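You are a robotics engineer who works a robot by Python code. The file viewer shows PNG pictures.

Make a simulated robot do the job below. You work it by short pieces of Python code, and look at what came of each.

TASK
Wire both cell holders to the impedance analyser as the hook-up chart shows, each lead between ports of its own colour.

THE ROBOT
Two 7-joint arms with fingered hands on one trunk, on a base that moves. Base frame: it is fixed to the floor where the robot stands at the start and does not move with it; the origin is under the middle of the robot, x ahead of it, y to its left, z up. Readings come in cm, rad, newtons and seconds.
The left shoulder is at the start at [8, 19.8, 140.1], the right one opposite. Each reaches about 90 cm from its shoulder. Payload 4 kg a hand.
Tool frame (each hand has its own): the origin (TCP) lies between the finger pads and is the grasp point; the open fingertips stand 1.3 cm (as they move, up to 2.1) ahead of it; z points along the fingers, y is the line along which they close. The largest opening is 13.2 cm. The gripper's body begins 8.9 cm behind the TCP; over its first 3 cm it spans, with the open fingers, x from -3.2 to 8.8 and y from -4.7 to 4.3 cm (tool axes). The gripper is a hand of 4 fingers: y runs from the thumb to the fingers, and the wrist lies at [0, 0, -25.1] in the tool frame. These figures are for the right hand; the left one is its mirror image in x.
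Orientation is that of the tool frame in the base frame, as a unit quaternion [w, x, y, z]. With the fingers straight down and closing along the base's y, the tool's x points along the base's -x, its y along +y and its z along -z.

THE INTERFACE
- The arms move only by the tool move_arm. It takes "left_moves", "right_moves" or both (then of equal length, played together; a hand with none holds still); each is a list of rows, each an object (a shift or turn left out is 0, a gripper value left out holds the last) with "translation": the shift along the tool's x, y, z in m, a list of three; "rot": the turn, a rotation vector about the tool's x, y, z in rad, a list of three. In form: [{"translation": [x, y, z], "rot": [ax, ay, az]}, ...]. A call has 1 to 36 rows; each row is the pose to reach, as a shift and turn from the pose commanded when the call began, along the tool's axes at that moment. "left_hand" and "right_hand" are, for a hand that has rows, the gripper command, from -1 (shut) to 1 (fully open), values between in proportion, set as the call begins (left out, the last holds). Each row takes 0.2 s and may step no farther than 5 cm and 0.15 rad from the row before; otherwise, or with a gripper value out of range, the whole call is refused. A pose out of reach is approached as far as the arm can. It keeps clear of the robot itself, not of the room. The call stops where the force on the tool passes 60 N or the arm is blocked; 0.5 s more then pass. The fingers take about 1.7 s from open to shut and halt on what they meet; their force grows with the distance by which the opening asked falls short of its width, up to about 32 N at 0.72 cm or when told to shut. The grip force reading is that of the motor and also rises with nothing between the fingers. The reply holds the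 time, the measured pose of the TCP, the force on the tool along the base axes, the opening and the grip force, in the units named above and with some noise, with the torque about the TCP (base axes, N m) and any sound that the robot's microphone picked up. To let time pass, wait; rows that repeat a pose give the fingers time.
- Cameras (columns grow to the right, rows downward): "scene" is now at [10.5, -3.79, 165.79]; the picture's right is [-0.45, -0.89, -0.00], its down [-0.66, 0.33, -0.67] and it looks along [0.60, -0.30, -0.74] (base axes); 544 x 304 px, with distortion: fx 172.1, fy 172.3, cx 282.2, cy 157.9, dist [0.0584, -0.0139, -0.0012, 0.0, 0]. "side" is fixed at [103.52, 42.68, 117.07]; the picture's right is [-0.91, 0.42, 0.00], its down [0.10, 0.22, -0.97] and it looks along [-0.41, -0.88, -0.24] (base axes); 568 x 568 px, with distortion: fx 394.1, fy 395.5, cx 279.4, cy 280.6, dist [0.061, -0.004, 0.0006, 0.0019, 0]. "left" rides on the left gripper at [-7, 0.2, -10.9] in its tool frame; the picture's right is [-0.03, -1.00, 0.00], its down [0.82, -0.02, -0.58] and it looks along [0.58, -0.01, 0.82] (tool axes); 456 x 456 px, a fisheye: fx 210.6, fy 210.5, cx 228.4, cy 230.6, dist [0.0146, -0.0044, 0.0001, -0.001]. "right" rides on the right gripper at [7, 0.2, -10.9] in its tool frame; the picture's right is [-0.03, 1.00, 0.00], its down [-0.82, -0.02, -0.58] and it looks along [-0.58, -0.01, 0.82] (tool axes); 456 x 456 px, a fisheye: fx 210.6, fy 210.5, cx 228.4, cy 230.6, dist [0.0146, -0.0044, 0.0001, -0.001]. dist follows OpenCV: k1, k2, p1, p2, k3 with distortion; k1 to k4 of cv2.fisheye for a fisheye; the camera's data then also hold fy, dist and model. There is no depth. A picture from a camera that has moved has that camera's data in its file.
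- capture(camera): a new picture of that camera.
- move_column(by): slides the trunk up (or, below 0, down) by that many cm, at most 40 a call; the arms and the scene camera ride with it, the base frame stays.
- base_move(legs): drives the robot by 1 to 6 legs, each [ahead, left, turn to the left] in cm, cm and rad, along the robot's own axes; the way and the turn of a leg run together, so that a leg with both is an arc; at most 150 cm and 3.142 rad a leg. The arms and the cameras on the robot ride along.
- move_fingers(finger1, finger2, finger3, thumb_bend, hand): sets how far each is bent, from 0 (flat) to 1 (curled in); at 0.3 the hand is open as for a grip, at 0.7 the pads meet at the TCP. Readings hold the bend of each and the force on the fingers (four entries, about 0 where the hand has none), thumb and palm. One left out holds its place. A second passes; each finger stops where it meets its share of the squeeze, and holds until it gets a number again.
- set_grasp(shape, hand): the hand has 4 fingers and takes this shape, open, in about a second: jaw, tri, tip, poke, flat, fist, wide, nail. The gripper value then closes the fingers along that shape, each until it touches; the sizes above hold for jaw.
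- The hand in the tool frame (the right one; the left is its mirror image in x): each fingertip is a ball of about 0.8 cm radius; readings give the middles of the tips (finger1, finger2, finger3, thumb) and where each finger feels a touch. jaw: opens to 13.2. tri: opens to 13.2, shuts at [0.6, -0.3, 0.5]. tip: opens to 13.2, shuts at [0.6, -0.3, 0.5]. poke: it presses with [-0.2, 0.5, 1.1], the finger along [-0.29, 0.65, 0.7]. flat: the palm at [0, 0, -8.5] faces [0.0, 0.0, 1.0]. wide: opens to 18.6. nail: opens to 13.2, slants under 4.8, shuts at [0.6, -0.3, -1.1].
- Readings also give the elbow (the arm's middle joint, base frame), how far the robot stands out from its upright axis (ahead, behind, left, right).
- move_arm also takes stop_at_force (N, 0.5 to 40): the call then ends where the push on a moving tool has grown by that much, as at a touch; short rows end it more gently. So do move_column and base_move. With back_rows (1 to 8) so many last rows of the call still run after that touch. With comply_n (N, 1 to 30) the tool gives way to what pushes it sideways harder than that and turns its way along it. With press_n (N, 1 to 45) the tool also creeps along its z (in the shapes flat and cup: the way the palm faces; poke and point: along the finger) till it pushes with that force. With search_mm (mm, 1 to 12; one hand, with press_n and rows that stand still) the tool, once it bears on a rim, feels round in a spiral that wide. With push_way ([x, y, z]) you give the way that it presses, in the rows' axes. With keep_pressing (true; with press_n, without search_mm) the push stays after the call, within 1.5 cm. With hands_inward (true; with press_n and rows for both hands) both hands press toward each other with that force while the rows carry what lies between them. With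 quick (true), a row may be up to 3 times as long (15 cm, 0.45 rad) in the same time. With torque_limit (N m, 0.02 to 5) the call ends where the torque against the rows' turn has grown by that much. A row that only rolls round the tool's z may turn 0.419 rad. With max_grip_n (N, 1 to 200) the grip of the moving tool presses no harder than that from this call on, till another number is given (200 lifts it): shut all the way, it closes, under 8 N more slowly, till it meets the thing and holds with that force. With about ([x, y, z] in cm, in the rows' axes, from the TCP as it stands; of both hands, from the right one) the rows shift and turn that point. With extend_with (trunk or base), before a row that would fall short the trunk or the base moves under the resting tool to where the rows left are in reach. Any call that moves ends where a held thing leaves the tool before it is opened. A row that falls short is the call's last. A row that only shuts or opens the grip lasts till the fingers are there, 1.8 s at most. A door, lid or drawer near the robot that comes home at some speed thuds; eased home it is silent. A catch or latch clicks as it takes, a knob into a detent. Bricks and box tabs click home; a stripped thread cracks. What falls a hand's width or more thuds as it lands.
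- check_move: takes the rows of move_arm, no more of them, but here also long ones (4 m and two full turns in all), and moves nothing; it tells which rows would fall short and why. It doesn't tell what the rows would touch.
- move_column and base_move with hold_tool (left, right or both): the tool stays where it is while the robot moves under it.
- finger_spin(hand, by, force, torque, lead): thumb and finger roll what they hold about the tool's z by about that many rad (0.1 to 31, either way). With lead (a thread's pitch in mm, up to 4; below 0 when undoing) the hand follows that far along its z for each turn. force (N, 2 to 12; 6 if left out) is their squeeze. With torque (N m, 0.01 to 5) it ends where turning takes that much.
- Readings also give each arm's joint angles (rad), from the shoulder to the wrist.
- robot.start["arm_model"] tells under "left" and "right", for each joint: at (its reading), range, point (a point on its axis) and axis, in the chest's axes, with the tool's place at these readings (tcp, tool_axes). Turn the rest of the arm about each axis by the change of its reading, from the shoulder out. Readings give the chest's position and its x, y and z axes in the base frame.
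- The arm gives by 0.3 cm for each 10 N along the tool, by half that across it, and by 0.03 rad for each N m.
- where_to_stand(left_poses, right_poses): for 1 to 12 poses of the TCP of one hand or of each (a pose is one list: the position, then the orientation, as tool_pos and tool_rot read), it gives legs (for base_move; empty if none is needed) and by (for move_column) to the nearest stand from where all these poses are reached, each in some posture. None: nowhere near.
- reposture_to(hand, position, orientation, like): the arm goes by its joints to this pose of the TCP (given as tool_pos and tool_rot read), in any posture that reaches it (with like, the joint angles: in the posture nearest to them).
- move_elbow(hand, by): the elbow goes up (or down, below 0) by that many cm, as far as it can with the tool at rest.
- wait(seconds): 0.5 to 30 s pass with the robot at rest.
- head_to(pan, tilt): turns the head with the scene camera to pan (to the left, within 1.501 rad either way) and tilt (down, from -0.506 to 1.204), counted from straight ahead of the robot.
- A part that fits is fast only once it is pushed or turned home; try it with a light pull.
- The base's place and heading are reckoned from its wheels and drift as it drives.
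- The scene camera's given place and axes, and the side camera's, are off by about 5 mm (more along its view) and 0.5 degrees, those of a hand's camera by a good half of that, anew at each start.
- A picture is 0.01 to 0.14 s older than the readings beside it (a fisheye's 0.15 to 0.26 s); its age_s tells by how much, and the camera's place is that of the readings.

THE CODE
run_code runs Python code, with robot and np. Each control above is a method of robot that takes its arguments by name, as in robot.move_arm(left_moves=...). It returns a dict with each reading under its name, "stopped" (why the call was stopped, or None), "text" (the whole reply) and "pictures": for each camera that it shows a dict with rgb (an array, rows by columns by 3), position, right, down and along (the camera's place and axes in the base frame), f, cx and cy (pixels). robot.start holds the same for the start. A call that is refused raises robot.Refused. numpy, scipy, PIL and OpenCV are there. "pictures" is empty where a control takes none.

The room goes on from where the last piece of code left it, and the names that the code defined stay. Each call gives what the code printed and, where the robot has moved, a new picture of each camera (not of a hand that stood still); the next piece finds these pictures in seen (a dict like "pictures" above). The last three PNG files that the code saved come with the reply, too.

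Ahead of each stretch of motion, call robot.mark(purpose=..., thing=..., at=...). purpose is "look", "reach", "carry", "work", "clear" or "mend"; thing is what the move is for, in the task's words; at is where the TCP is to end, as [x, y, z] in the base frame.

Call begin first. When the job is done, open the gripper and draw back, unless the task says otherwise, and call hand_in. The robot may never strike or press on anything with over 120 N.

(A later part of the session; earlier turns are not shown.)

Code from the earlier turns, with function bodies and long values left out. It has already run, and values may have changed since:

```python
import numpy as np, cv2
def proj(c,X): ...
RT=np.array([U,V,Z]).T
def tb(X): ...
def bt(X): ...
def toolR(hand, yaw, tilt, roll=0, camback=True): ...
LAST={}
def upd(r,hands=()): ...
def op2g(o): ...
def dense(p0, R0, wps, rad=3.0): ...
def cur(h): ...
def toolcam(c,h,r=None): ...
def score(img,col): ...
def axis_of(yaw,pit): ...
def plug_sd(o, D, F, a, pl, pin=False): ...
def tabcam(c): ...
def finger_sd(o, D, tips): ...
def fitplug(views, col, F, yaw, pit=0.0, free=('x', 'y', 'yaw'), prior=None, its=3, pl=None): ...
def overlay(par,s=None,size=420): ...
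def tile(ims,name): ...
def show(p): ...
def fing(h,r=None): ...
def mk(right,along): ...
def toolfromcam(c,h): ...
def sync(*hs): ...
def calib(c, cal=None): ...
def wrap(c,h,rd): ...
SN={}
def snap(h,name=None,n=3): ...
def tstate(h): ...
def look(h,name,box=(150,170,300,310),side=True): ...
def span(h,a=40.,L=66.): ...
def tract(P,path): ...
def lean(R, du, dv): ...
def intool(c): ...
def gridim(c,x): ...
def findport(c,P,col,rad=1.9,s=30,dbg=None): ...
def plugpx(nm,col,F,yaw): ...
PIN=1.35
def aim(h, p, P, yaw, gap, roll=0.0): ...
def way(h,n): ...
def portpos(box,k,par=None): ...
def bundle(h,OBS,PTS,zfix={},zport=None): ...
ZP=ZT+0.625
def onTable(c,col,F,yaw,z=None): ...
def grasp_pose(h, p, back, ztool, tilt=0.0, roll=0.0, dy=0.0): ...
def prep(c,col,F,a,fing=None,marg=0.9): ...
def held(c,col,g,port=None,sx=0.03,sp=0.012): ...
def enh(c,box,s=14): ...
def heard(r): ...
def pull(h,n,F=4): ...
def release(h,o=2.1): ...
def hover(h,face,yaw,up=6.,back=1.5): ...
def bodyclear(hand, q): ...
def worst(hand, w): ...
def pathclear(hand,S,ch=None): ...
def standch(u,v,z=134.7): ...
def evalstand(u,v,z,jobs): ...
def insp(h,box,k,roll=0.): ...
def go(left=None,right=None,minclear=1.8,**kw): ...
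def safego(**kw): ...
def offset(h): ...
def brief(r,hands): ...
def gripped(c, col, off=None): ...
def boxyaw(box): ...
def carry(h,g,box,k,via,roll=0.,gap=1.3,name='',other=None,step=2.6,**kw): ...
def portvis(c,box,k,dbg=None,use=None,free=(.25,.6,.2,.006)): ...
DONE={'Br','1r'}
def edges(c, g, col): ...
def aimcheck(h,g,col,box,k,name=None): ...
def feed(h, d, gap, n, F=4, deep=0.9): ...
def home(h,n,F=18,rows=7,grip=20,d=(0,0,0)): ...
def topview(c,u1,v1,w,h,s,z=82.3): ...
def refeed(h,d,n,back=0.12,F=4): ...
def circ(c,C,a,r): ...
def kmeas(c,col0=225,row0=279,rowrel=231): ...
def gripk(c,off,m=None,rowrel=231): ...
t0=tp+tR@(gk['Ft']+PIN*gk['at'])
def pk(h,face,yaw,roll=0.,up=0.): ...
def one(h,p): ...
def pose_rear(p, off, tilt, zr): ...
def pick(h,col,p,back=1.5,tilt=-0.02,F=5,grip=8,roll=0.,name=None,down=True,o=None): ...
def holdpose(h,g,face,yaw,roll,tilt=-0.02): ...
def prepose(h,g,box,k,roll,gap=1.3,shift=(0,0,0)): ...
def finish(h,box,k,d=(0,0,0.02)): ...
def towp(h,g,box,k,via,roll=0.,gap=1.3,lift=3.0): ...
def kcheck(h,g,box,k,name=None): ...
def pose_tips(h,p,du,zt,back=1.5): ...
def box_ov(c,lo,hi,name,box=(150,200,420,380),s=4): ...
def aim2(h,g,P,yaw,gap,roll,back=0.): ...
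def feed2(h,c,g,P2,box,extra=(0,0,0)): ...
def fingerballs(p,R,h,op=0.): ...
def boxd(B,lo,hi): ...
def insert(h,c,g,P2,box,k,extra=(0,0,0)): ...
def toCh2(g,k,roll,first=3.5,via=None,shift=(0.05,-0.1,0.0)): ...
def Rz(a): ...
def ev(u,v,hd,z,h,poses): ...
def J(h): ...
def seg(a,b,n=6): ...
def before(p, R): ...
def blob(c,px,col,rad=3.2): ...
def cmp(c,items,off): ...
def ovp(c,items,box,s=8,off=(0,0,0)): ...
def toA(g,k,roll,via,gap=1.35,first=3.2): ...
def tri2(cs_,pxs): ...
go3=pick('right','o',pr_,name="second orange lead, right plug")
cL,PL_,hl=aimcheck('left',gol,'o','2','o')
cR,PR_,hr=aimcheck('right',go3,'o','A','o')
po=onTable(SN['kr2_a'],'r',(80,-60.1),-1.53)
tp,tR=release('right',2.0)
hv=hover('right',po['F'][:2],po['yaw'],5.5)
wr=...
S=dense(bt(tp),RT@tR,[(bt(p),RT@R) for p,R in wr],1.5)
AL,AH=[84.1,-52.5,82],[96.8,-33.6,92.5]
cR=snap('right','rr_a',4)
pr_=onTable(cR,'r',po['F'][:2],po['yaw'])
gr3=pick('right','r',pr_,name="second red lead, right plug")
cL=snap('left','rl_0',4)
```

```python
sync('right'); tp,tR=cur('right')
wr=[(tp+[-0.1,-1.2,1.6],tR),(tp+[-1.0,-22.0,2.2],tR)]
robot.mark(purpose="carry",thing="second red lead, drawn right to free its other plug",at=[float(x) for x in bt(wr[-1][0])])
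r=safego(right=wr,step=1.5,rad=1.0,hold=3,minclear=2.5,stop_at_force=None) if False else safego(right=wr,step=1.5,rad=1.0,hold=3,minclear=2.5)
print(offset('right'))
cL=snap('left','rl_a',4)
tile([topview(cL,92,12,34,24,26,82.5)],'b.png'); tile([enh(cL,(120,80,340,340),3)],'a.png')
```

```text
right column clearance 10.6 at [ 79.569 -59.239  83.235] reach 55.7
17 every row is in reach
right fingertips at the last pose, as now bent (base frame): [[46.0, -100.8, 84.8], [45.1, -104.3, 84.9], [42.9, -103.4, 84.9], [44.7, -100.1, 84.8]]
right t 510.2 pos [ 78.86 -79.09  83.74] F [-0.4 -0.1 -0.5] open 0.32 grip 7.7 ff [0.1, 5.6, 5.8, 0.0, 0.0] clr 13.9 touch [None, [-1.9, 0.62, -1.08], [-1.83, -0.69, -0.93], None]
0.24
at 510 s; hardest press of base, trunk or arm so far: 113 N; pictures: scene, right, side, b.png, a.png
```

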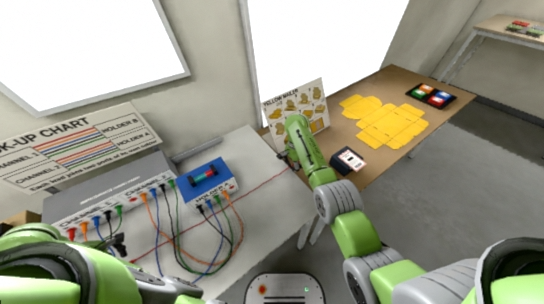

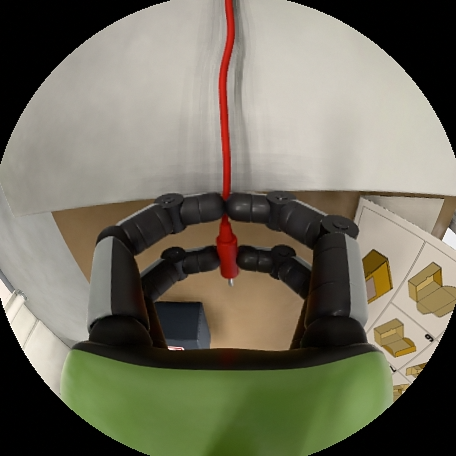

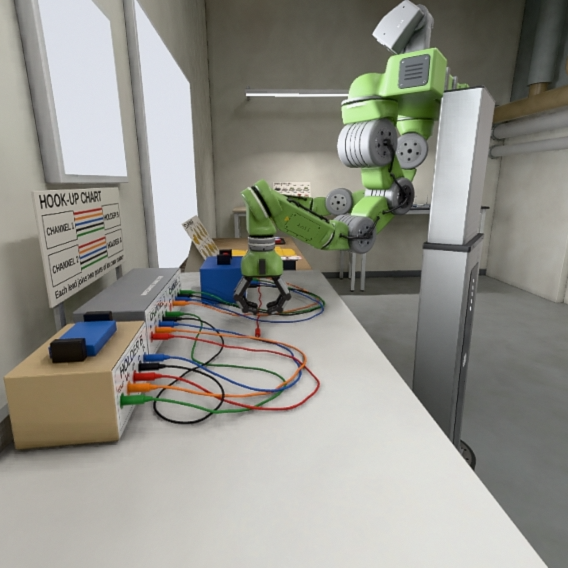

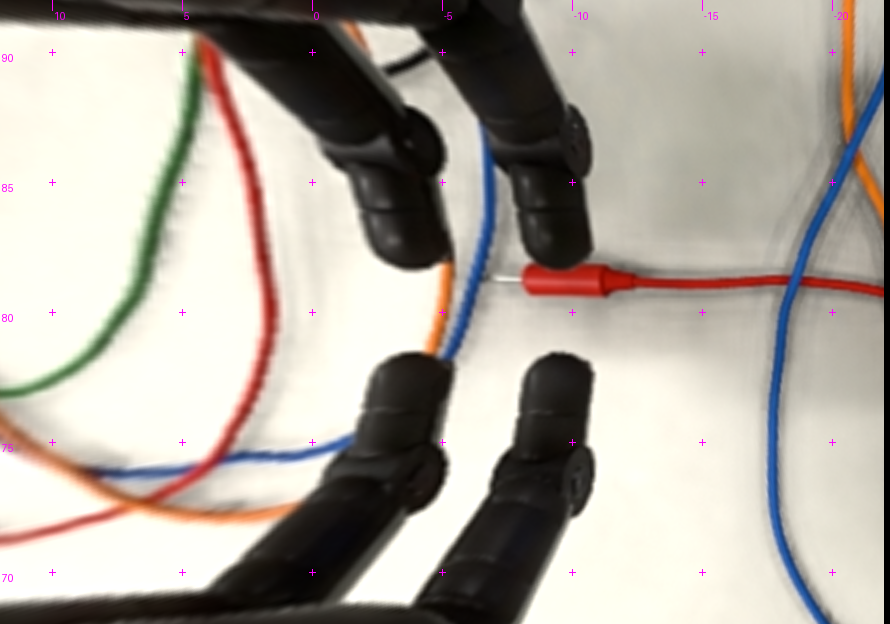

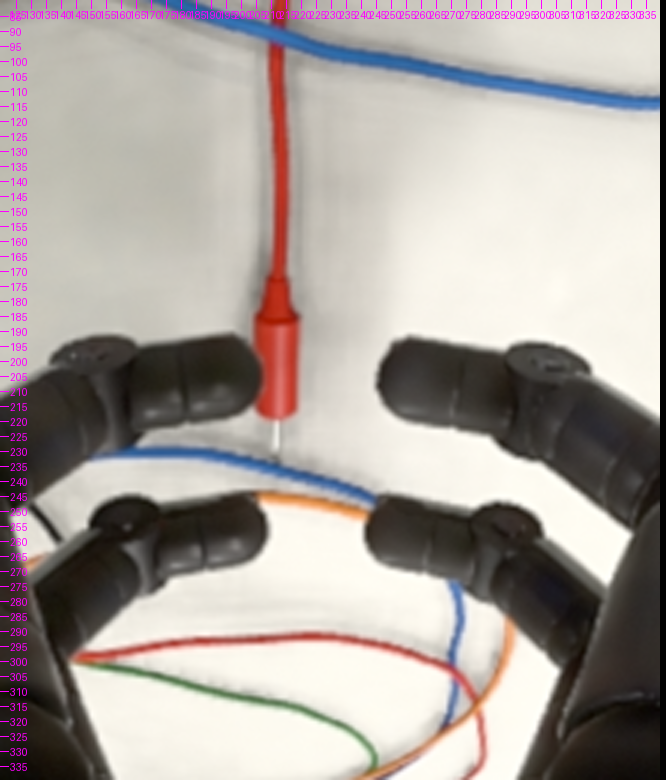

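```python
pl_=onTable(cL,'r',(81.2,-8.5),1.56)
grl=pick('left','r',pl_,name="second red lead, left plug"); print(tb(LAST['left_elbow']))
def plugroom(B,P):
    # distance of finger balls from a seated neighbour's body and relief
    t=np.clip(P[0]-B[:,0],0,4.05); r=np.where(t<3.05,0.625,0.48-0.2*(t-3.05)); Q=np.c_[P[0]-t,np.full(len(t),P[1]),np.full(len(t),P[2])]
    return round(float((np.linalg.norm(B[:,:3]-Q,axis=1)-B[:,3]-r).min()),2)
for roll in(0.05,0.1,0.13,0.16,0.2,0.25):
    print(roll,[(plugroom(fingerballs(*aim2('left',grl,portpos('2','r'),0.003,-1.25,roll),'left',op),portpos('2','o')),plugroom(fingerballs(*aim2('left',grl,portpos('2','r'),0.003,-1.25,roll),'left',op),portpos('1','g'))) for op in(0,0.35)])
print(portpos('2','o'),portpos('2','r'),portpos('1','g'))
```

```text
plug face [81.247 -8.446 82.625] yaw 1.552 rms 0.066
left t 512.9 pos [ 81.16 -11.74  81.66] F [ 0.9 -0.1  4.9] open 1.93 grip 0.2 ff [1.1, 2.3, 2.2, 0.0, 0.0] clr 4.0 touch [[-1.7, 1.46, -0.3], [1.94, 1.45, -0.26], [2.0, -1.63, -0.33], None]
left t 515.5 pos [ 81.17 -11.76  81.64] F [ 0.2 -0.   2.8] open 0.34 grip 8.2 ff [2.8, 6.9, 6.5, 0.0, 0.9] clr 4.0 touch [[-1.74, 0.64, -0.27], [1.74, 0.65, -1.07], [1.86, -0.65, -1.1], [-1.77, -0.72, -0.33]]
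offset 0.29 tips [[-1.76, 0.61, -1.07], [1.79, 1.24, -1.2], [1.88, -1.24, -1.26], [-1.9, -0.77, -1.07]] tool [ 81.157 -11.898  81.592]
gripped face [ 3.317 -0.085 -0.982] axis [ 1.    -0.014 -0.022] rms 0.092
[ 55.493 -26.757 100.67 ]
0.05 [(-0.82, -0.18), (-0.89, -0.44)]
0.1 [(-0.67, -0.32), (-0.72, -0.61)]
0.13 [(-0.58, -0.4), (-0.62, -0.7)]
0.16 [(-0.49, -0.49), (-0.52, -0.78)]
0.2 [(-0.36, -0.66), (-0.4, -0.85)]
0.25 [(-0.21, -0.85), (-0.25, -1.07)]
[102.293 -20.481  86.732] [102.284 -17.09   86.732] [102.27  -12.303  86.732]
at 516 s; hardest press of base, trunk or arm so far: 113 N; pictures: scene, left, side, a.png
```

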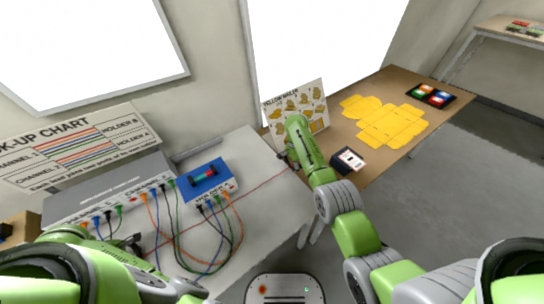

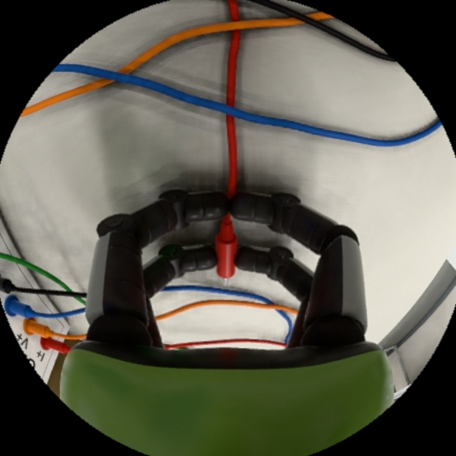

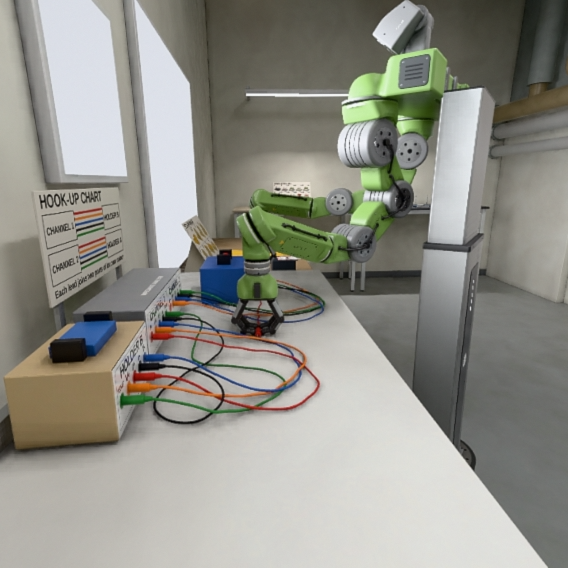

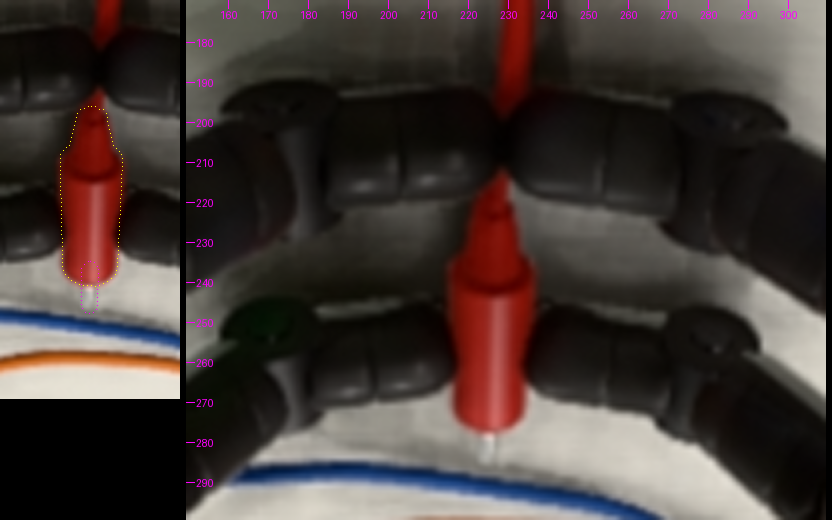

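```python
def room(back,roll,gap,ty,hj,rl,op=0.):
    # front fingers against the seated neighbours; gap = face to collar
    out=[]
    for s,lat in((-1,3.4),(1,4.8)):
        J=np.array([[ty,0.2],[ty+2.25,hj],[5.35+(ty-1.2)*.8,3.2]]); J[:,0]+=op
        Q=np.concatenate([J[i]+(J[i+1]-J[i])*np.linspace(0,1,15)[:,None] for i in(0,1)])
        y=Q[:,0]*np.cos(roll)+s*Q[:,1]*np.sin(roll); z=-s*Q[:,0]*np.sin(roll)+Q[:,1]*np.cos(roll)
        rho=np.hypot(y-lat,z); t=np.linspace(0,4.05,82); r=np.where(t<=3.05,0.625,0.48-0.2*(t-3.05))
        out.append(round(float((np.hypot(np.maximum(rho[:,None]-r,0),(back+gap)-t)-rl).min()),2))
    return out
for nm,hj,rl in(('thin',0.4,0.58),('high',0.65,0.75)):
    print(nm,'check 0.24:',room(1.5,0.24,0,1.2,hj,rl))
    for back,ty in((1.5,1.2),(2.7,1.2),(3.6,0.97)):
        print('  back',back,{roll:room(back,roll,0,ty,hj,rl) for roll in(0.1,0.14,0.18,0.22)},'pin 0.5 in:',room(back,0.16,0.85,ty,hj,rl))
```

```text
thin check 0.24: [-0.01, -0.58]
  back 1.5 {0.1: [-0.47, -0.15], 0.14: [-0.34, -0.28], 0.18: [-0.21, -0.4], 0.22: [-0.08, -0.55]} pin 0.5 in: [-0.28, -0.34]
  back 2.7 {0.1: [-0.47, -0.15], 0.14: [-0.34, -0.28], 0.18: [-0.21, -0.4], 0.22: [-0.08, -0.55]} pin 0.5 in: [-0.04, -0.11]
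  back 3.6 {0.1: [-0.2, 0.24], 0.14: [-0.07, 0.15], 0.18: [0.05, 0.01], 0.22: [0.18, -0.12]} pin 0.5 in: [0.2, 0.28]
high check 0.24: [0.03, -0.7]
  back 1.5 {0.1: [-0.42, -0.21], 0.14: [-0.29, -0.34], 0.18: [-0.16, -0.48], 0.22: [-0.03, -0.62]} pin 0.5 in: [-0.22, -0.41]
  back 2.7 {0.1: [-0.42, -0.21], 0.14: [-0.29, -0.34], 0.18: [-0.16, -0.48], 0.22: [-0.03, -0.62]} pin 0.5 in: [-0.02, -0.18]
  back 3.6 {0.1: [-0.13, 0.16], 0.14: [-0.0, 0.05], 0.18: [0.09, -0.06], 0.22: [0.19, -0.21]} pin 0.5 in: [0.25, 0.2]
at 516 s; hardest press of base, trunk or arm so far: 113 N; pictures: none, as the robot has not moved
```

```python
robot.mark(purpose="reach",thing="second red lead's left plug, by its neck",at=[float(x) for x in bt(cur('left')[0]+[0,-2.1,0])])
tp,tR=release('left',1.6)
p=dict(F=np.r_[grl['F'][:2],ZP],yaw=grl['yaw'],a=grl['a'])
g_=grasp_pose('left',p,3.6,-0.7,tilt=-0.02)
go(left=[(tp+[0,-0.3,0.35],tR),g_],step=0.8,rad=0.2,hold=1); sync('left')
go(left=[grasp_pose('left',p,3.6,-0.9,tilt=-0.02)],hold=3,press_n=5,step=0.5)
r=go(left=[cur('left')],lo=0,hold=8,press_n=5,max_grip_n=8)
if min(LAST['left_finger forces'][1:3])<5: upd(robot.wait(seconds=0.5))
print(LAST['left_finger forces'],LAST['left_fingertips'],LAST['left_touch'])
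c=snap('left','rn_a',5); tile([enh(c,(190,215,265,320),8)],'a.png')
```

```text
left t 518.4 pos [ 81.2  -14.02  81.75] F [-0.9 -0.1  0.7] open 1.67 grip 0.1 ff [0.1, 0.5, 0.0, 0.0, 0.1] clr 3.2 touch [None, [1.97, 1.4, -0.28], None, None]
left t 519.5 pos [ 81.28 -13.86  81.69] F [-1.4  0.1  5.8] open 1.62 grip 0.0 ff [0.4, 2.1, 2.7, 0.0, 0.7] clr 3.2 touch [[-1.68, 1.47, -0.33], [2.01, 1.46, -0.32], [1.93, -1.45, -0.43], [-1.8, -1.58, -0.34]]
left t 521.5 pos [ 81.28 -13.86  81.65] F [-0.2 -1.4  5.6] open 0.11 grip 7.9 ff [2.0, 7.1, 6.6, 0.0, 1.8] clr 3.3 touch [[-1.79, 0.66, -0.26], [1.94, 0.37, -0.97], [2.03, -0.39, -1.11], [-1.74, -0.57, -0.3]]
[2.0, 7.1, 6.6, 0.0, 1.8, 0.0] [[-1.76, 0.61, -1.1], [1.83, 0.96, -1.24], [1.84, -0.91, -1.27], [-1.95, -0.8, -1.15]] [[-1.79, 0.66, -0.26], [1.94, 0.37, -0.97], [2.03, -0.39, -1.11], [-1.74, -0.57, -0.3]]
at 522 s; hardest press of base, trunk or arm so far: 113 N; pictures: scene, left, side, a.png
```

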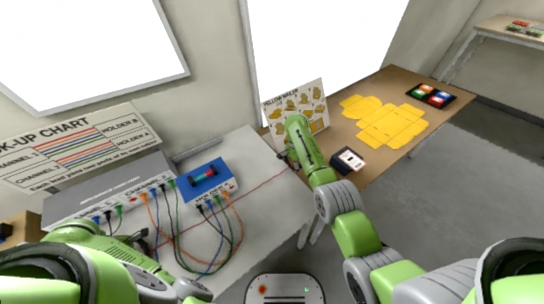

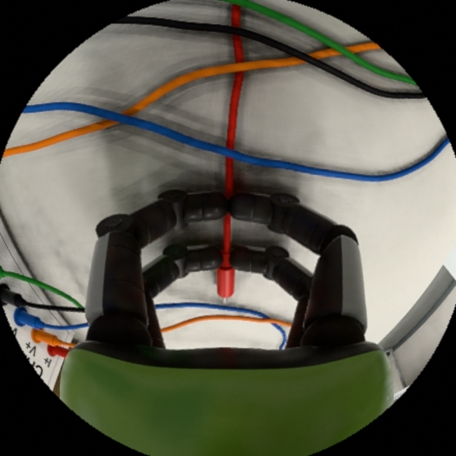

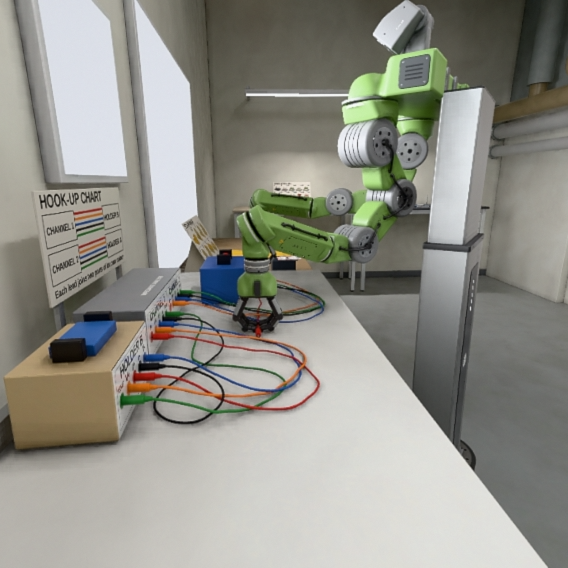

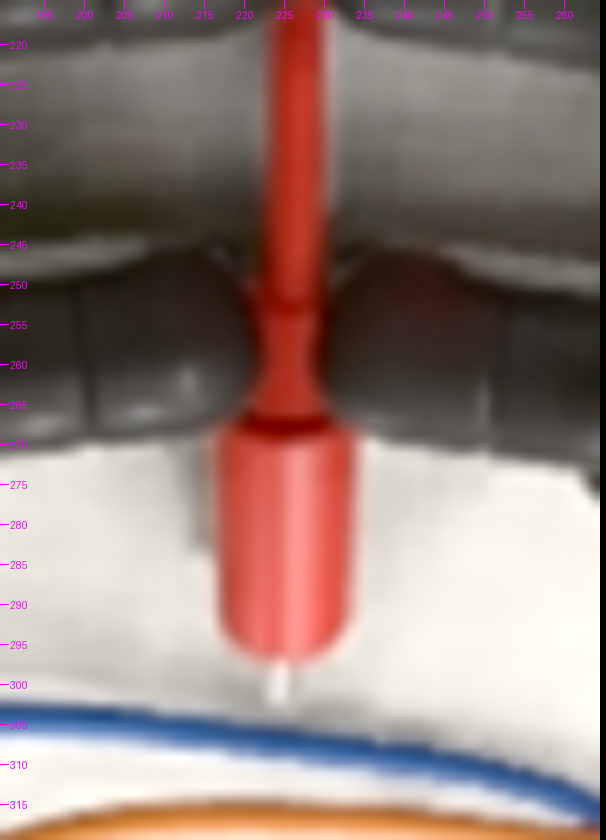

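```python
def gripped2(c,col,xf,zc):
    tp,tR=c['tool']; M=tp+tR@[1.8,0,zc]; a0=tR@[1,0,0]; F=tp+tR@[xf,0,zc]; F[2]=M[2]
    p=fitplug([(c,c['fing'])],col,F,np.arctan2(a0[1],a0[0]))
    p['Ft']=tR.T@(p['F']-tp); p['at']=tR.T@p['a']; p['c']=c; print('gripped face',p['Ft'],'axis',p['at'],'rms',round(p['rms'],3)); return p
grn=gripped2(c,'r',5.4,-0.945); print(c['tool'][0],grn['F'],proj(c,grn['F']+PIN*grn['a']))
A_=overlay(grn)
sync('left','right'); lp,lR=cur('left'); rp,rR=cur('right')
T=aim2('left',grn,portpos('2','r')+[0.05,-0.3,0],0.003,1.4,0.17)
wl=[(lp+[0.3,-0.3,3.2],lR),(np.array([85,-12.5,87.5]),toolR('left',0.85,0,0.12)),(np.array([90,-16,88.5]),toolR('left',0.15,0,0.18)),(T[0]+[-1.2,0.1,1.0],T[1]),(T[0]+[0,0,0.3],T[1])]
wr=[(rp+[0,2.0,3.0],rR),(np.array([77.5,-68,89.]),toolR('right',-1.5,0,0))]
robot.mark(purpose="carry",thing="second red lead to channel 2's red port",at=[float(x) for x in bt(wl[-1][0])])
r=safego(left=wl,right=wr,step=1.8,rad=1.5,hold=3,minclear=2.0); print(offset('left'),offset('right'),LAST['left_fingertips'])
cL=snap('left','rn_b',5); PL_=portvis(cL,'2','r',[]); tp,tR=cL['tool']; t0=tp+tR@(grn['Ft']+PIN*grn['at'])
print('port',PL_,'tip-port',t0-PL_,'px tip',proj(cL,t0),'hole',proj(cL,PL_))
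tile([enh(grn['c'],(203,245,248,322),9),enh(cL,(203,245,248,322),9)]+A_,'a.png')
```

```text
gripped face [ 5.411 -0.116 -1.03 ] axis [ 0.999 -0.022 -0.023] rms 0.033
[ 81.215 -13.983  81.59 ] [81.119 -8.549 82.493] [225.393 302.273]
left column clearance 2.0 at [ 81.398 -14.163  83.524] reach 47.6
right column clearance 11.4 at [ 77.682 -69.342  88.668] reach 55.9
18 every row is in reach
left fingertips at the last pose, as now bent (base frame): [[79.6, -50.2, 87.1], [82.8, -51.8, 87.1], [83.5, -50.2, 86.8], [80.1, -48.9, 86.8]]
right fingertips at the last pose, as now bent (base frame): [[48.7, -89.7, 90.1], [48.2, -93.3, 90.2], [45.9, -92.6, 90.1], [47.4, -89.2, 90.1]]
Traceback (most recent call last):
  File "code174", line 12, in <module>
    r=safego(left=wl,right=wr,step=1.8,rad=1.5,hold=3,minclear=2.0); print(offset('left'),offset('right'),LAST['left_fingertips'])
  File "code70", line 16, in safego
    return go(**kw)
  File "code70", line 11, in go
    elif cl<minclear: raise RuntimeError(f'{h}: column clearance {cl:.1f} at {tb(S[min(3*i,len(S)-1)][0])}')
                      ^^^^^^^^^^^^^^^^^^^^^^^^^^^^^^^^^^^^^^^^^^^^^^^^^^^^^^^^^^^^^^^^^^^^^^^^^^^^^^^^^^^^^^
RuntimeError: left: column clearance 2.0 at [ 81.398 -14.163  83.524]
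at 522 s; hardest press of base, trunk or arm so far: 113 N; pictures: scene, side
```

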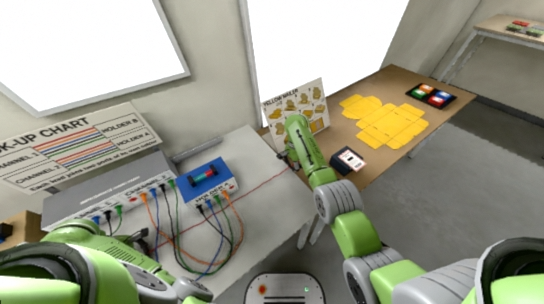

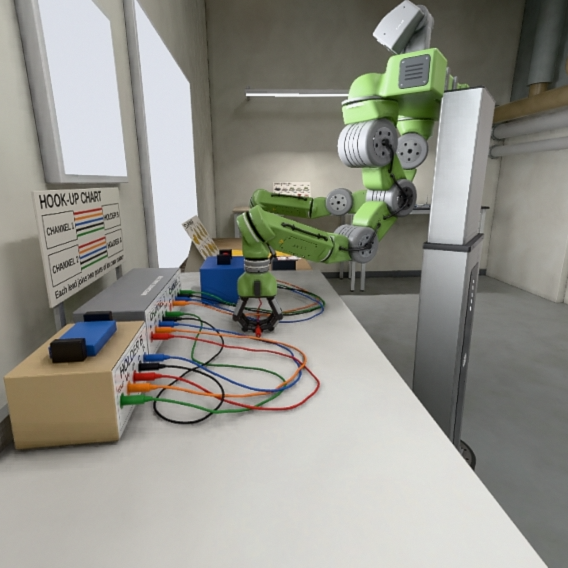

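```python
wl=[(lp+[0.3,0.3,3.2],toolR('left',1.5,-0.09,0.0)),(np.array([85,-12.5,87.5]),toolR('left',0.85,-0.05,0.15)),(np.array([90,-15.5,88.5]),toolR('left',0.15,0,0.22)),(T[0]+[-1.2,0.1,1.0],T[1]),(T[0]+[0,0,0.3],T[1])]
robot.mark(purpose="carry",thing="second red lead to channel 2's red port",at=[float(x) for x in bt(wl[-1][0])])
r=safego(left=wl,right=wr,step=1.8,rad=1.5,hold=3,minclear=1.9); print(offset('left'),offset('right'),LAST['left_fingertips'])
cL=snap('left','rn_b',5); PL_=portvis(cL,'2','r',[]); tp,tR=cL['tool']; t0=tp+tR@(grn['Ft']+PIN*grn['at'])
print('port',PL_,'tip-port',t0-PL_,'px tip',proj(cL,t0),'hole',proj(cL,PL_))
tile([enh(grn['c'],(203,245,248,322),9),enh(cL,(203,245,248,322),9)]+A_,'a.png')
```

```text
left column clearance 2.0 at [ 81.215 -13.983  81.59 ] reach 47.6
right column clearance 11.4 at [ 77.682 -69.342  88.668] reach 55.9
17 every row is in reach
left fingertips at the last pose, as now bent (base frame): [[79.6, -50.2, 87.1], [82.8, -51.8, 87.1], [83.5, -50.2, 86.8], [80.1, -48.9, 86.8]]
right fingertips at the last pose, as now bent (base frame): [[48.7, -89.7, 90.1], [48.2, -93.3, 90.2], [45.9, -92.6, 90.1], [47.4, -89.2, 90.1]]
left t 525.6 pos [ 94.19 -17.44  85.88] F [-0.4  0.6 -0.1] open 0.06 grip 3.8 ff [0.1, 3.3, 3.2, 0.0, 0.0] clr 6.9 touch [None, [1.88, 0.37, -1.0], [2.08, -0.4, -0.96], None]
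right t 525.6 pos [ 77.33 -67.76  88.89] F [-0.2 -0.9  0. ] open 0.32 grip 7.8 ff [0.0, 5.5, 5.9, 0.0, 0.0] clr 9.3 touch [None, [-1.84, 0.67, -1.04], [-1.72, -0.63, -1.0], None]
0.22 0.21 [[-1.8, 0.61, -0.93], [1.8, 1.01, -1.07], [1.83, -1.03, -1.11], [-1.95, -0.8, -1.15]]
ports seen [('r', 1.0, 1.096)] shift [ 0.119 -0.29   0.119  0.001] chi2 0.8
port [102.411 -17.38   86.852] tip-port [-1.435 -0.001 -0.025] px tip [225.393 302.273] hole [225.207 312.566]
at 526 s; hardest press of base, trunk or arm so far: 113 N; pictures: scene, right, left, side, a.png
```

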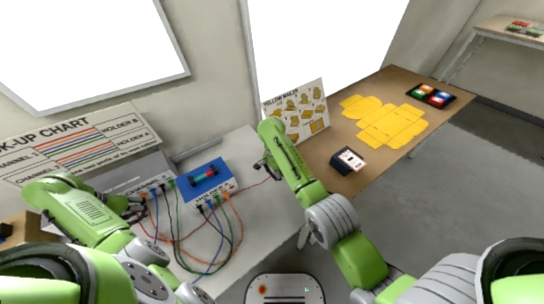

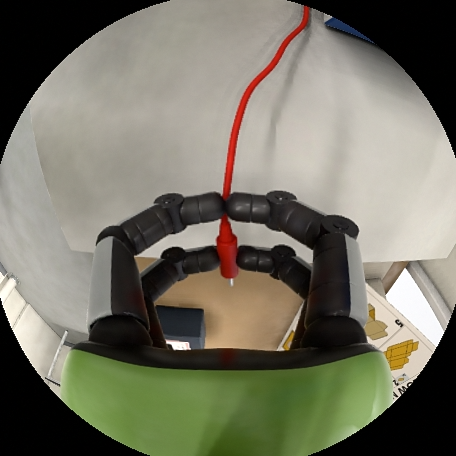

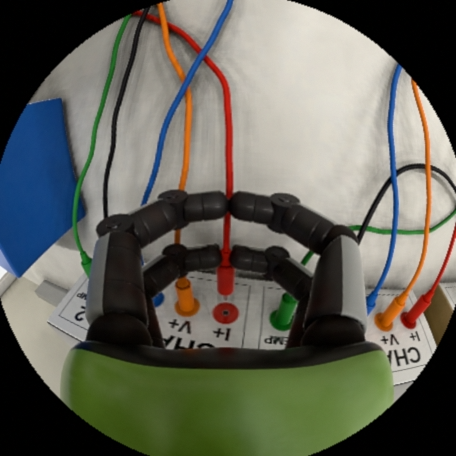

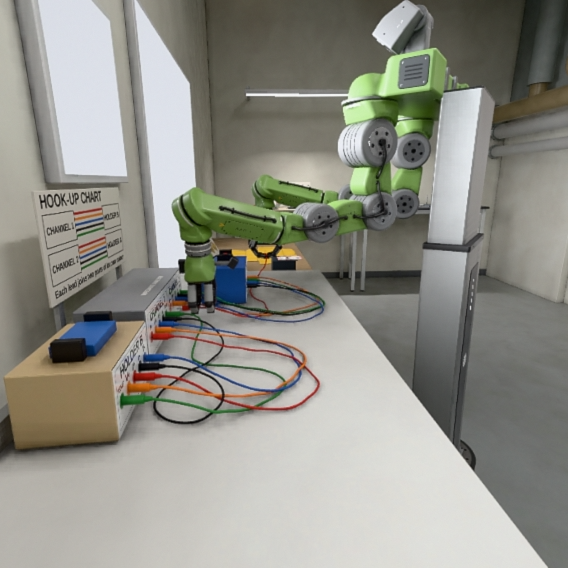

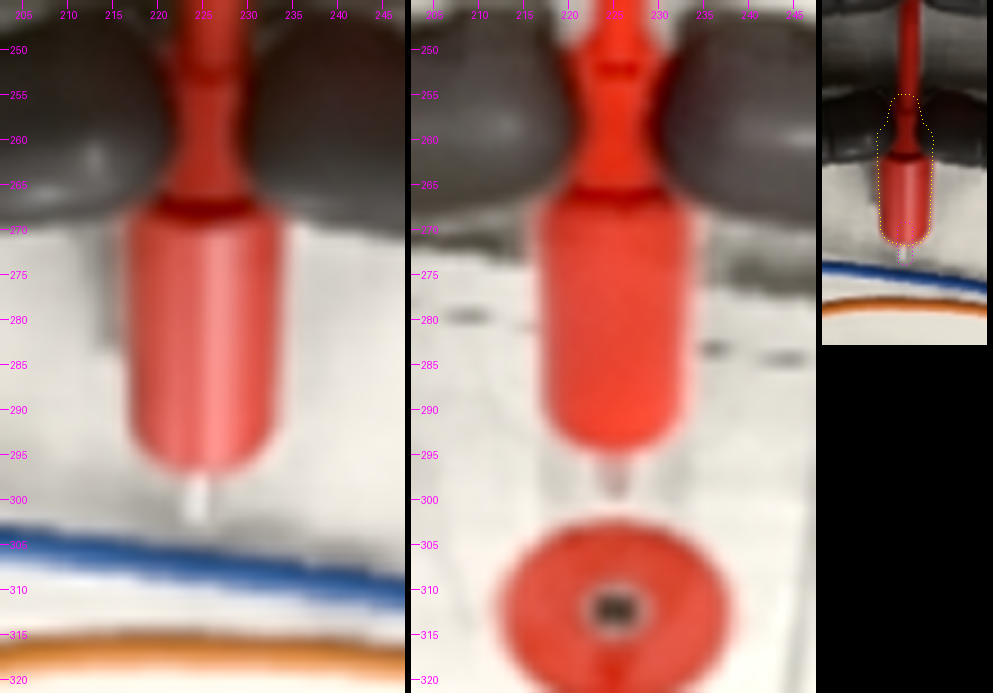

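```python
cL=snap('left','rn_c',6); PL_=portvis(cL,'2','r',[])
hp=held(cL,'r',grn,PL_,sx=0.04,sp=0.04)
tp,tR=cL['tool']; print('tip px',proj(cL,hp['tip']),'tip-port refit',hp['tip']-PL_)
tile([enh(SN['rn_b'],(203,245,248,322),9),enh(cL,(203,245,248,322),9)]+overlay(hp),'a.png')
for dz in(0.1,0.2,0.3): print(dz,proj(cL,tp+tR@(grn['Ft']+PIN*grn['at']+[0,0,dz])))
```

```text
ports seen [('r', 1.0, 1.096)] shift [ 0.118 -0.291  0.119  0.001] chi2 0.8
held face [ 5.415 -0.111 -0.803] axis [ 0.999 -0.018 -0.028] rms 0.073 tip [100.975 -17.429  86.612]
tip px [225.302 300.083] tip-port refit [-1.436 -0.048 -0.24 ]
0.1 [225.41  301.261]
0.2 [225.427 300.257]
0.3 [225.443 299.259]
at 526 s; hardest press of base, trunk or arm so far: 113 N; pictures: a.png
```

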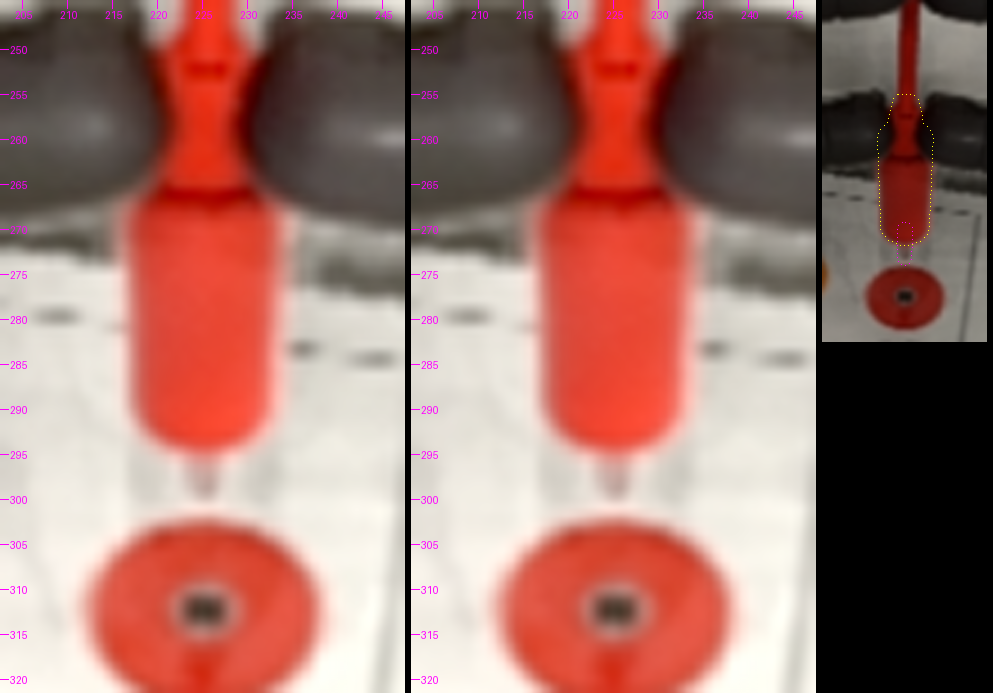

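```python
c2=feed2('left',cL,grn,PL_,'2',(0,0.03,0.12))
print(LAST['left_finger forces'],LAST['left_touch'])
tile([enh(c2,(200,250,252,320),10)],'b.png')
```

```text
d [-0.     0.052  0.292] gap 1.2845188387867157
left t 528.3 pos [ 96.2  -17.44  86.15] F [1.6 0.5 0.4] open 0.06 grip 6.9 ff [0.0, 4.3, 4.7, 0.0, 0.1] clr 8.6 touch [None, [1.89, 0.29, -1.0], [1.99, -0.37, -1.1], None]
STOPPED stopped in row 6 (left hand): the force on the tool changed by as much as was asked; the c
went [1.892 0.016 0.085] past the expected touch 0.61
[0.0, 4.3, 4.7, 0.0, 0.1, 0.0] [None, [1.89, 0.29, -1.0], [1.99, -0.37, -1.1], None]
at 528 s; hardest press of base, trunk or arm so far: 113 N; pictures: scene, left, side, b.png
```

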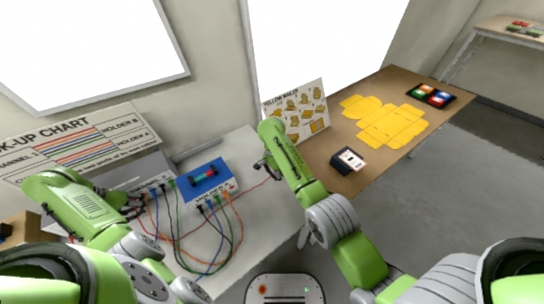

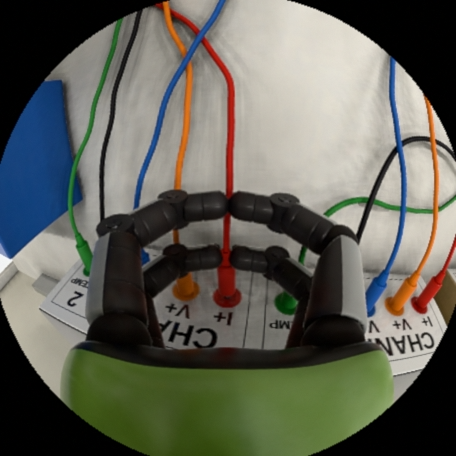

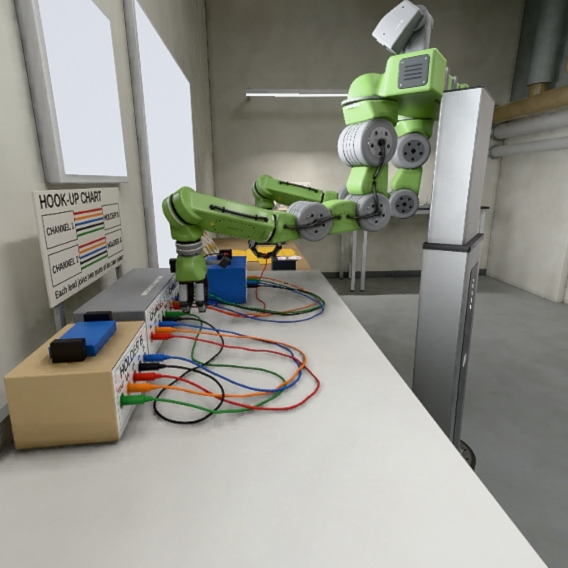

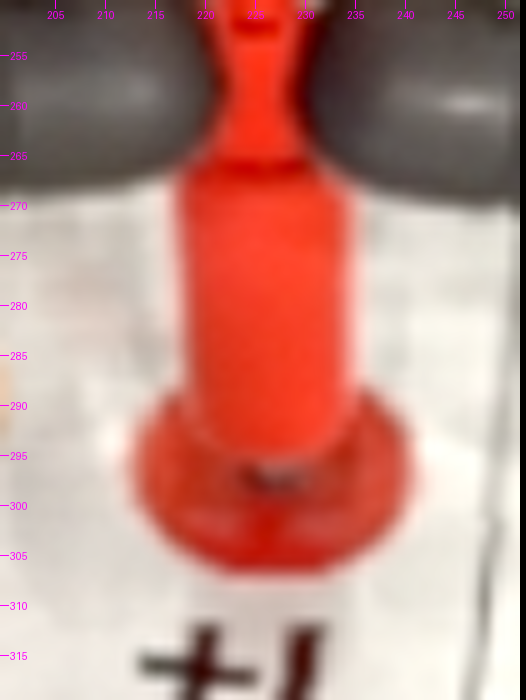

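```python
ok=finish('left','2','r',d=(0,0.05,-0.03))
c=snap('left',None,4); tile([enh(c,(170,235,310,325),7)],'c.png')
```

```text
left t 530.1 pos [ 97.03 -17.35  86.04] F [-15.1  -0.5   1.3] open 0.0 grip 20.1 ff [0.0, 19.1, 22.0, 0.0, 0.0] clr 9.7 touch [None, [1.87, 0.35, -1.12], [1.96, -0.42, -1.02], None]
  > heard: snap
pressed in 0.8 [ 0.802  0.195 -0.013] ['heard: snap']
left t 531.3 pos [ 96.87 -17.4   86.23] F [ 5.8  0.5 -0.5] open 0.0 grip 20.2 ff [0.0, 14.3, 14.8, 0.1, 0.0] clr 9.2 touch [None, [1.92, 0.31, -1.07], [1.92, -0.47, -1.07], None]
pull moved -0.09 []
OK
at 531 s; hardest press of base, trunk or arm so far: 113 N; pictures: scene, left, side, c.png
```

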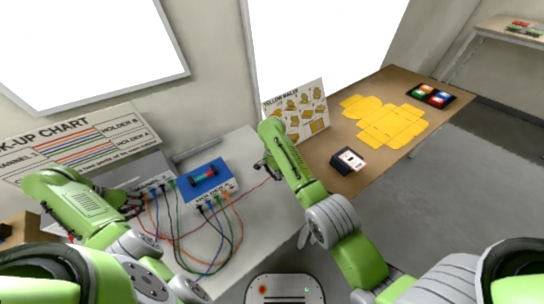

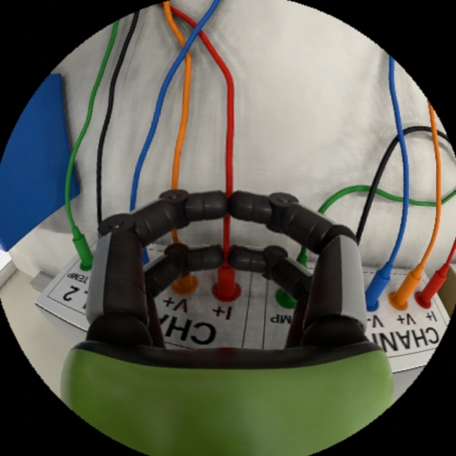

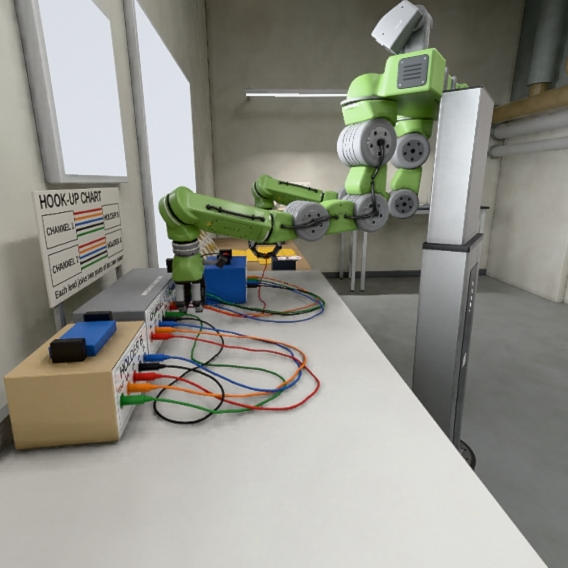

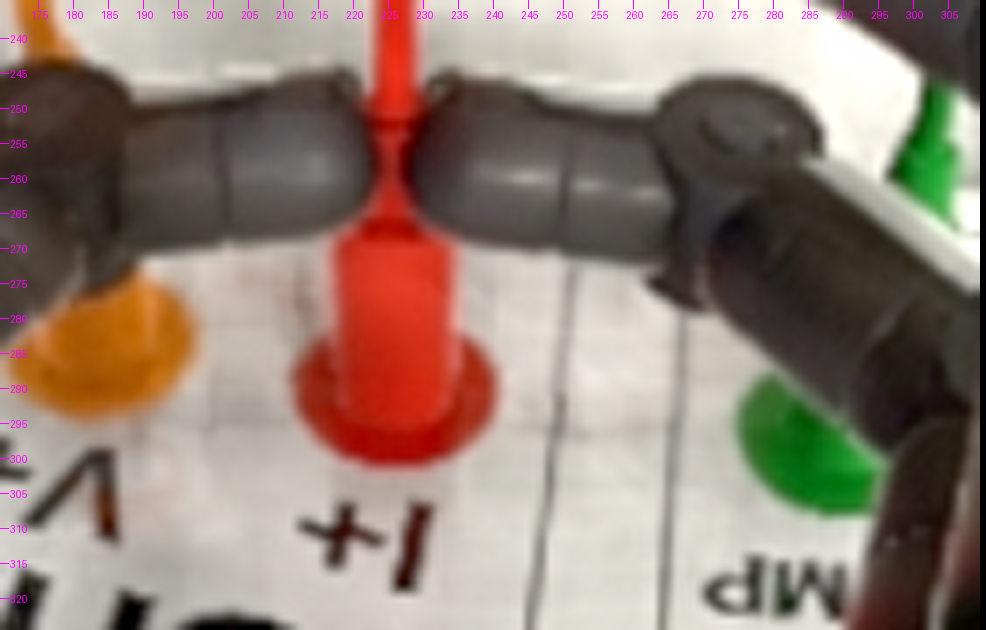

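```python
robot.mark(purpose="clear",thing="red plug in channel 2",at=[float(x) for x in bt([78,0,92])])
lp,lR=release('left',0.9); print(LAST['left_contact_force'],LAST['left_finger forces'],LAST['left_touch'])
wl=[(lp-lR[:,2]*3.3+[-0.7,0,0],lR),(np.array([89,-9,92.5]),toolR('left',0.3,0,0.15)),(np.array([78,1,92.]),toolR('left',0.8,0,0))]
wr=toA(gr3,'r',-0.25,[(np.array([74.5,-58,89.]),toolR('right',-0.75,0,-0.1))],first=0)
robot.mark(purpose="carry",thing="second red lead to Holder A's red port",at=[float(x) for x in bt(wr[-1][0])])
r=safego(left=wl,right=wr,step=2.3,rad=2.0,hold=3,minclear=2.5); print(offset('right'))
cR,PR_,hr=aimcheck('right',gr3,'r','A','r')
```

```text
[-0.6, -0.9, 0.1] [0.1, 0.0, 1.0, 0.1, 0.1, 0.0] [None, None, [2.42, -4.32, -1.89], None]
left column clearance 6.0 at [ 90.609 -10.804  91.793] reach 49.8
right column clearance 7.4 at [ 75.185 -60.406  88.974] reach 51.9
15 every row is in reach
left fingertips at the last pose, as now bent (base frame): [[71.8, -29.1, 93.1], [75.1, -27.7, 93.1], [74.1, -25.4, 93.1], [70.7, -26.9, 93.1]]
right fingertips at the last pose, as now bent (base frame): [[53.3, -73.7, 87.4], [56.8, -74.6, 87.6], [55.9, -76.7, 86.9], [52.6, -74.9, 87.0]]
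left t 536.7 pos [77.73  1.18 92.16] F [ 0.5 -0.5  0.6] open 0.93 grip 0.1 ff [0.0, 0.1, 0.0, 0.0, 0.0] clr 8.5 touch None
right t 536.7 pos [ 78.3  -49.51  86.28] F [-0.  -0.2  0.4] open 0.32 grip 8.1 ff [0.0, 5.3, 5.8, 0.0, 0.0] clr 9.4 touch [None, [-1.88, 0.55, -1.12], [-1.74, -0.73, -1.01], None]
0.12
ports seen [('r', 0.97, 1.105)] shift [0.102 0.155 0.087 0.   ] chi2 0.4
held face [-3.31   0.051 -0.94 ] axis [-0.999  0.046  0.006] rms 0.094 tip [ 82.957 -49.908  86.985]
port [ 84.17  -49.925  86.827] tip-port (as gripped) [-1.228 -0.019  0.194] (refit) [-1.213  0.017  0.159] px: gripped [230.543 285.258] refit [230.917 284.915] hole [231.245 293.625]
at 537 s; hardest press of base, trunk or arm so far: 113 N; pictures: scene, right, left, side, a.png
```

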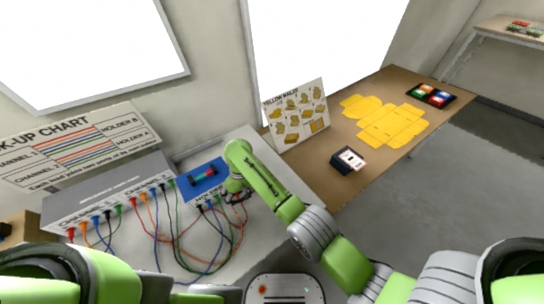

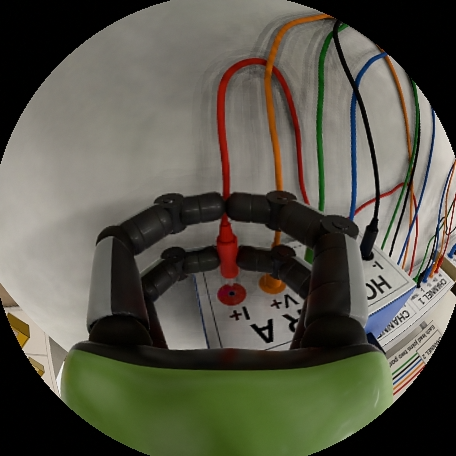

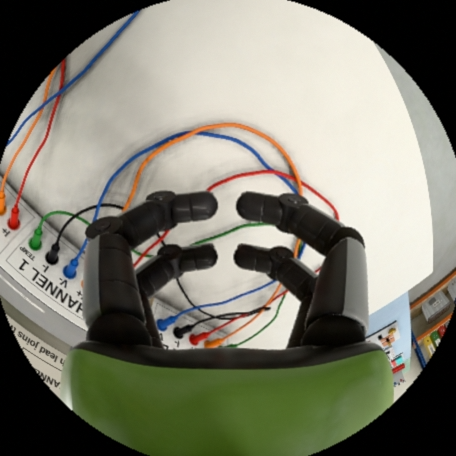

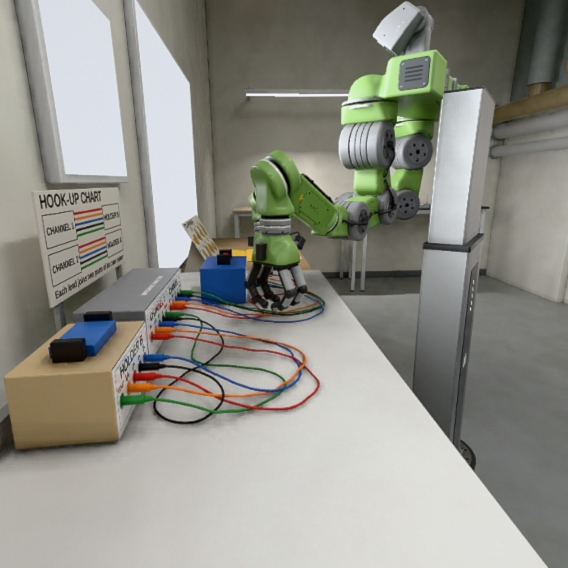

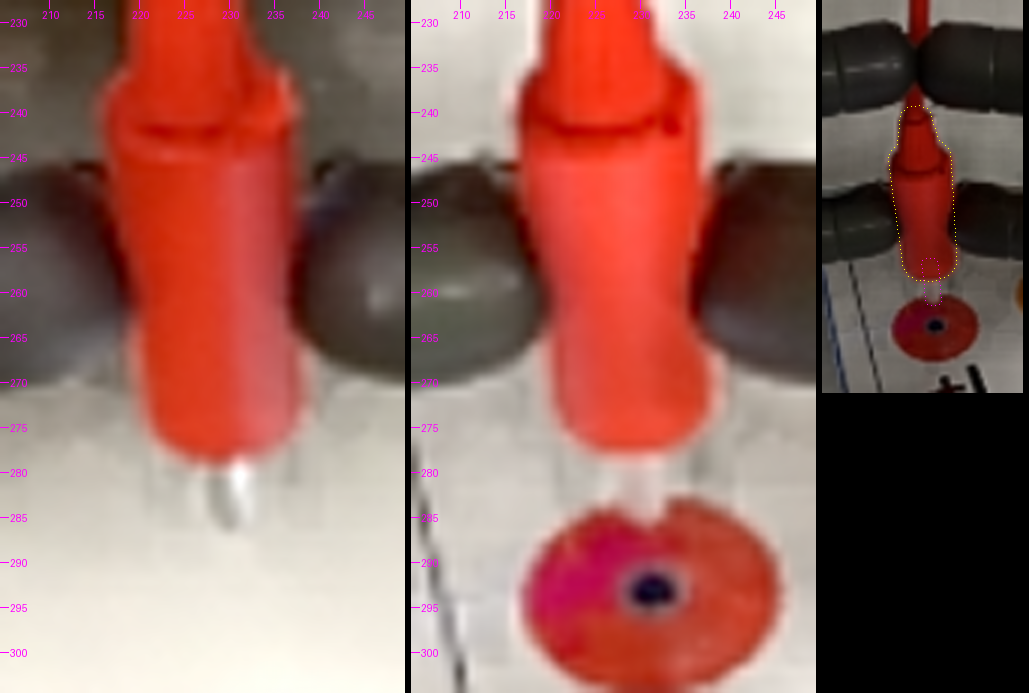

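```python
ok=insert('right',cR,gr3,PR_,'A','r',(0,0.02,-0.02)); print(sorted(DONE),len(DONE))
```

```text
d [-0.     0.009 -0.069] gap 1.077583572675803
right t 539.8 pos [ 79.92 -49.79  86.1 ] F [ 2.   1.2 -0.6] open 0.3 grip 7.2 ff [0.1, 6.3, 5.7, 0.0, 0.0] clr 10.3 touch [None, [-1.91, 0.61, -0.98], [-1.78, -0.76, -1.04], None]
STOPPED stopped in row 6 (right hand): the force on the tool changed by as much as was asked; the 
went [ 1.666 -0.079 -0.193] past the expected touch 0.59
past 0.58 tip px [230.543 285.258] hole px [231.549 280.987]
right t 541.6 pos [ 80.89 -49.67  85.96] F [-12.7   0.7   1.5] open 0.22 grip 20.0 ff [0.0, 17.2, 16.5, 0.0, 0.0] clr 11.1 touch [None, [-1.96, 0.56, -1.13], [-1.84, -0.69, -1.12], None]
  > heard: snap
pressed in 1.01 [ 1.008 -0.018 -0.094] ['heard: snap']
right t 542.9 pos [ 80.84 -49.63  86.02] F [ 5.6  1.4 -2. ] open 0.22 grip 19.7 ff [0.0, 15.8, 16.2, 0.1, 0.0] clr 10.8 touch [None, [-1.88, 0.53, -1.14], [-1.79, -0.7, -1.08], None]
pull moved -0.28 []
OK
['1b', '1g', '1k', '1o', '1r', '2b', '2g', '2k', '2o', '2r', 'Ab', 'Ag', 'Ak', 'Ao', 'Ar', 'Bb', 'Bg', 'Bk', 'Bo', 'Br'] 20
at 543 s; hardest press of base, trunk or arm so far: 113 N; pictures: scene, right, side, b.png, c.png
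```

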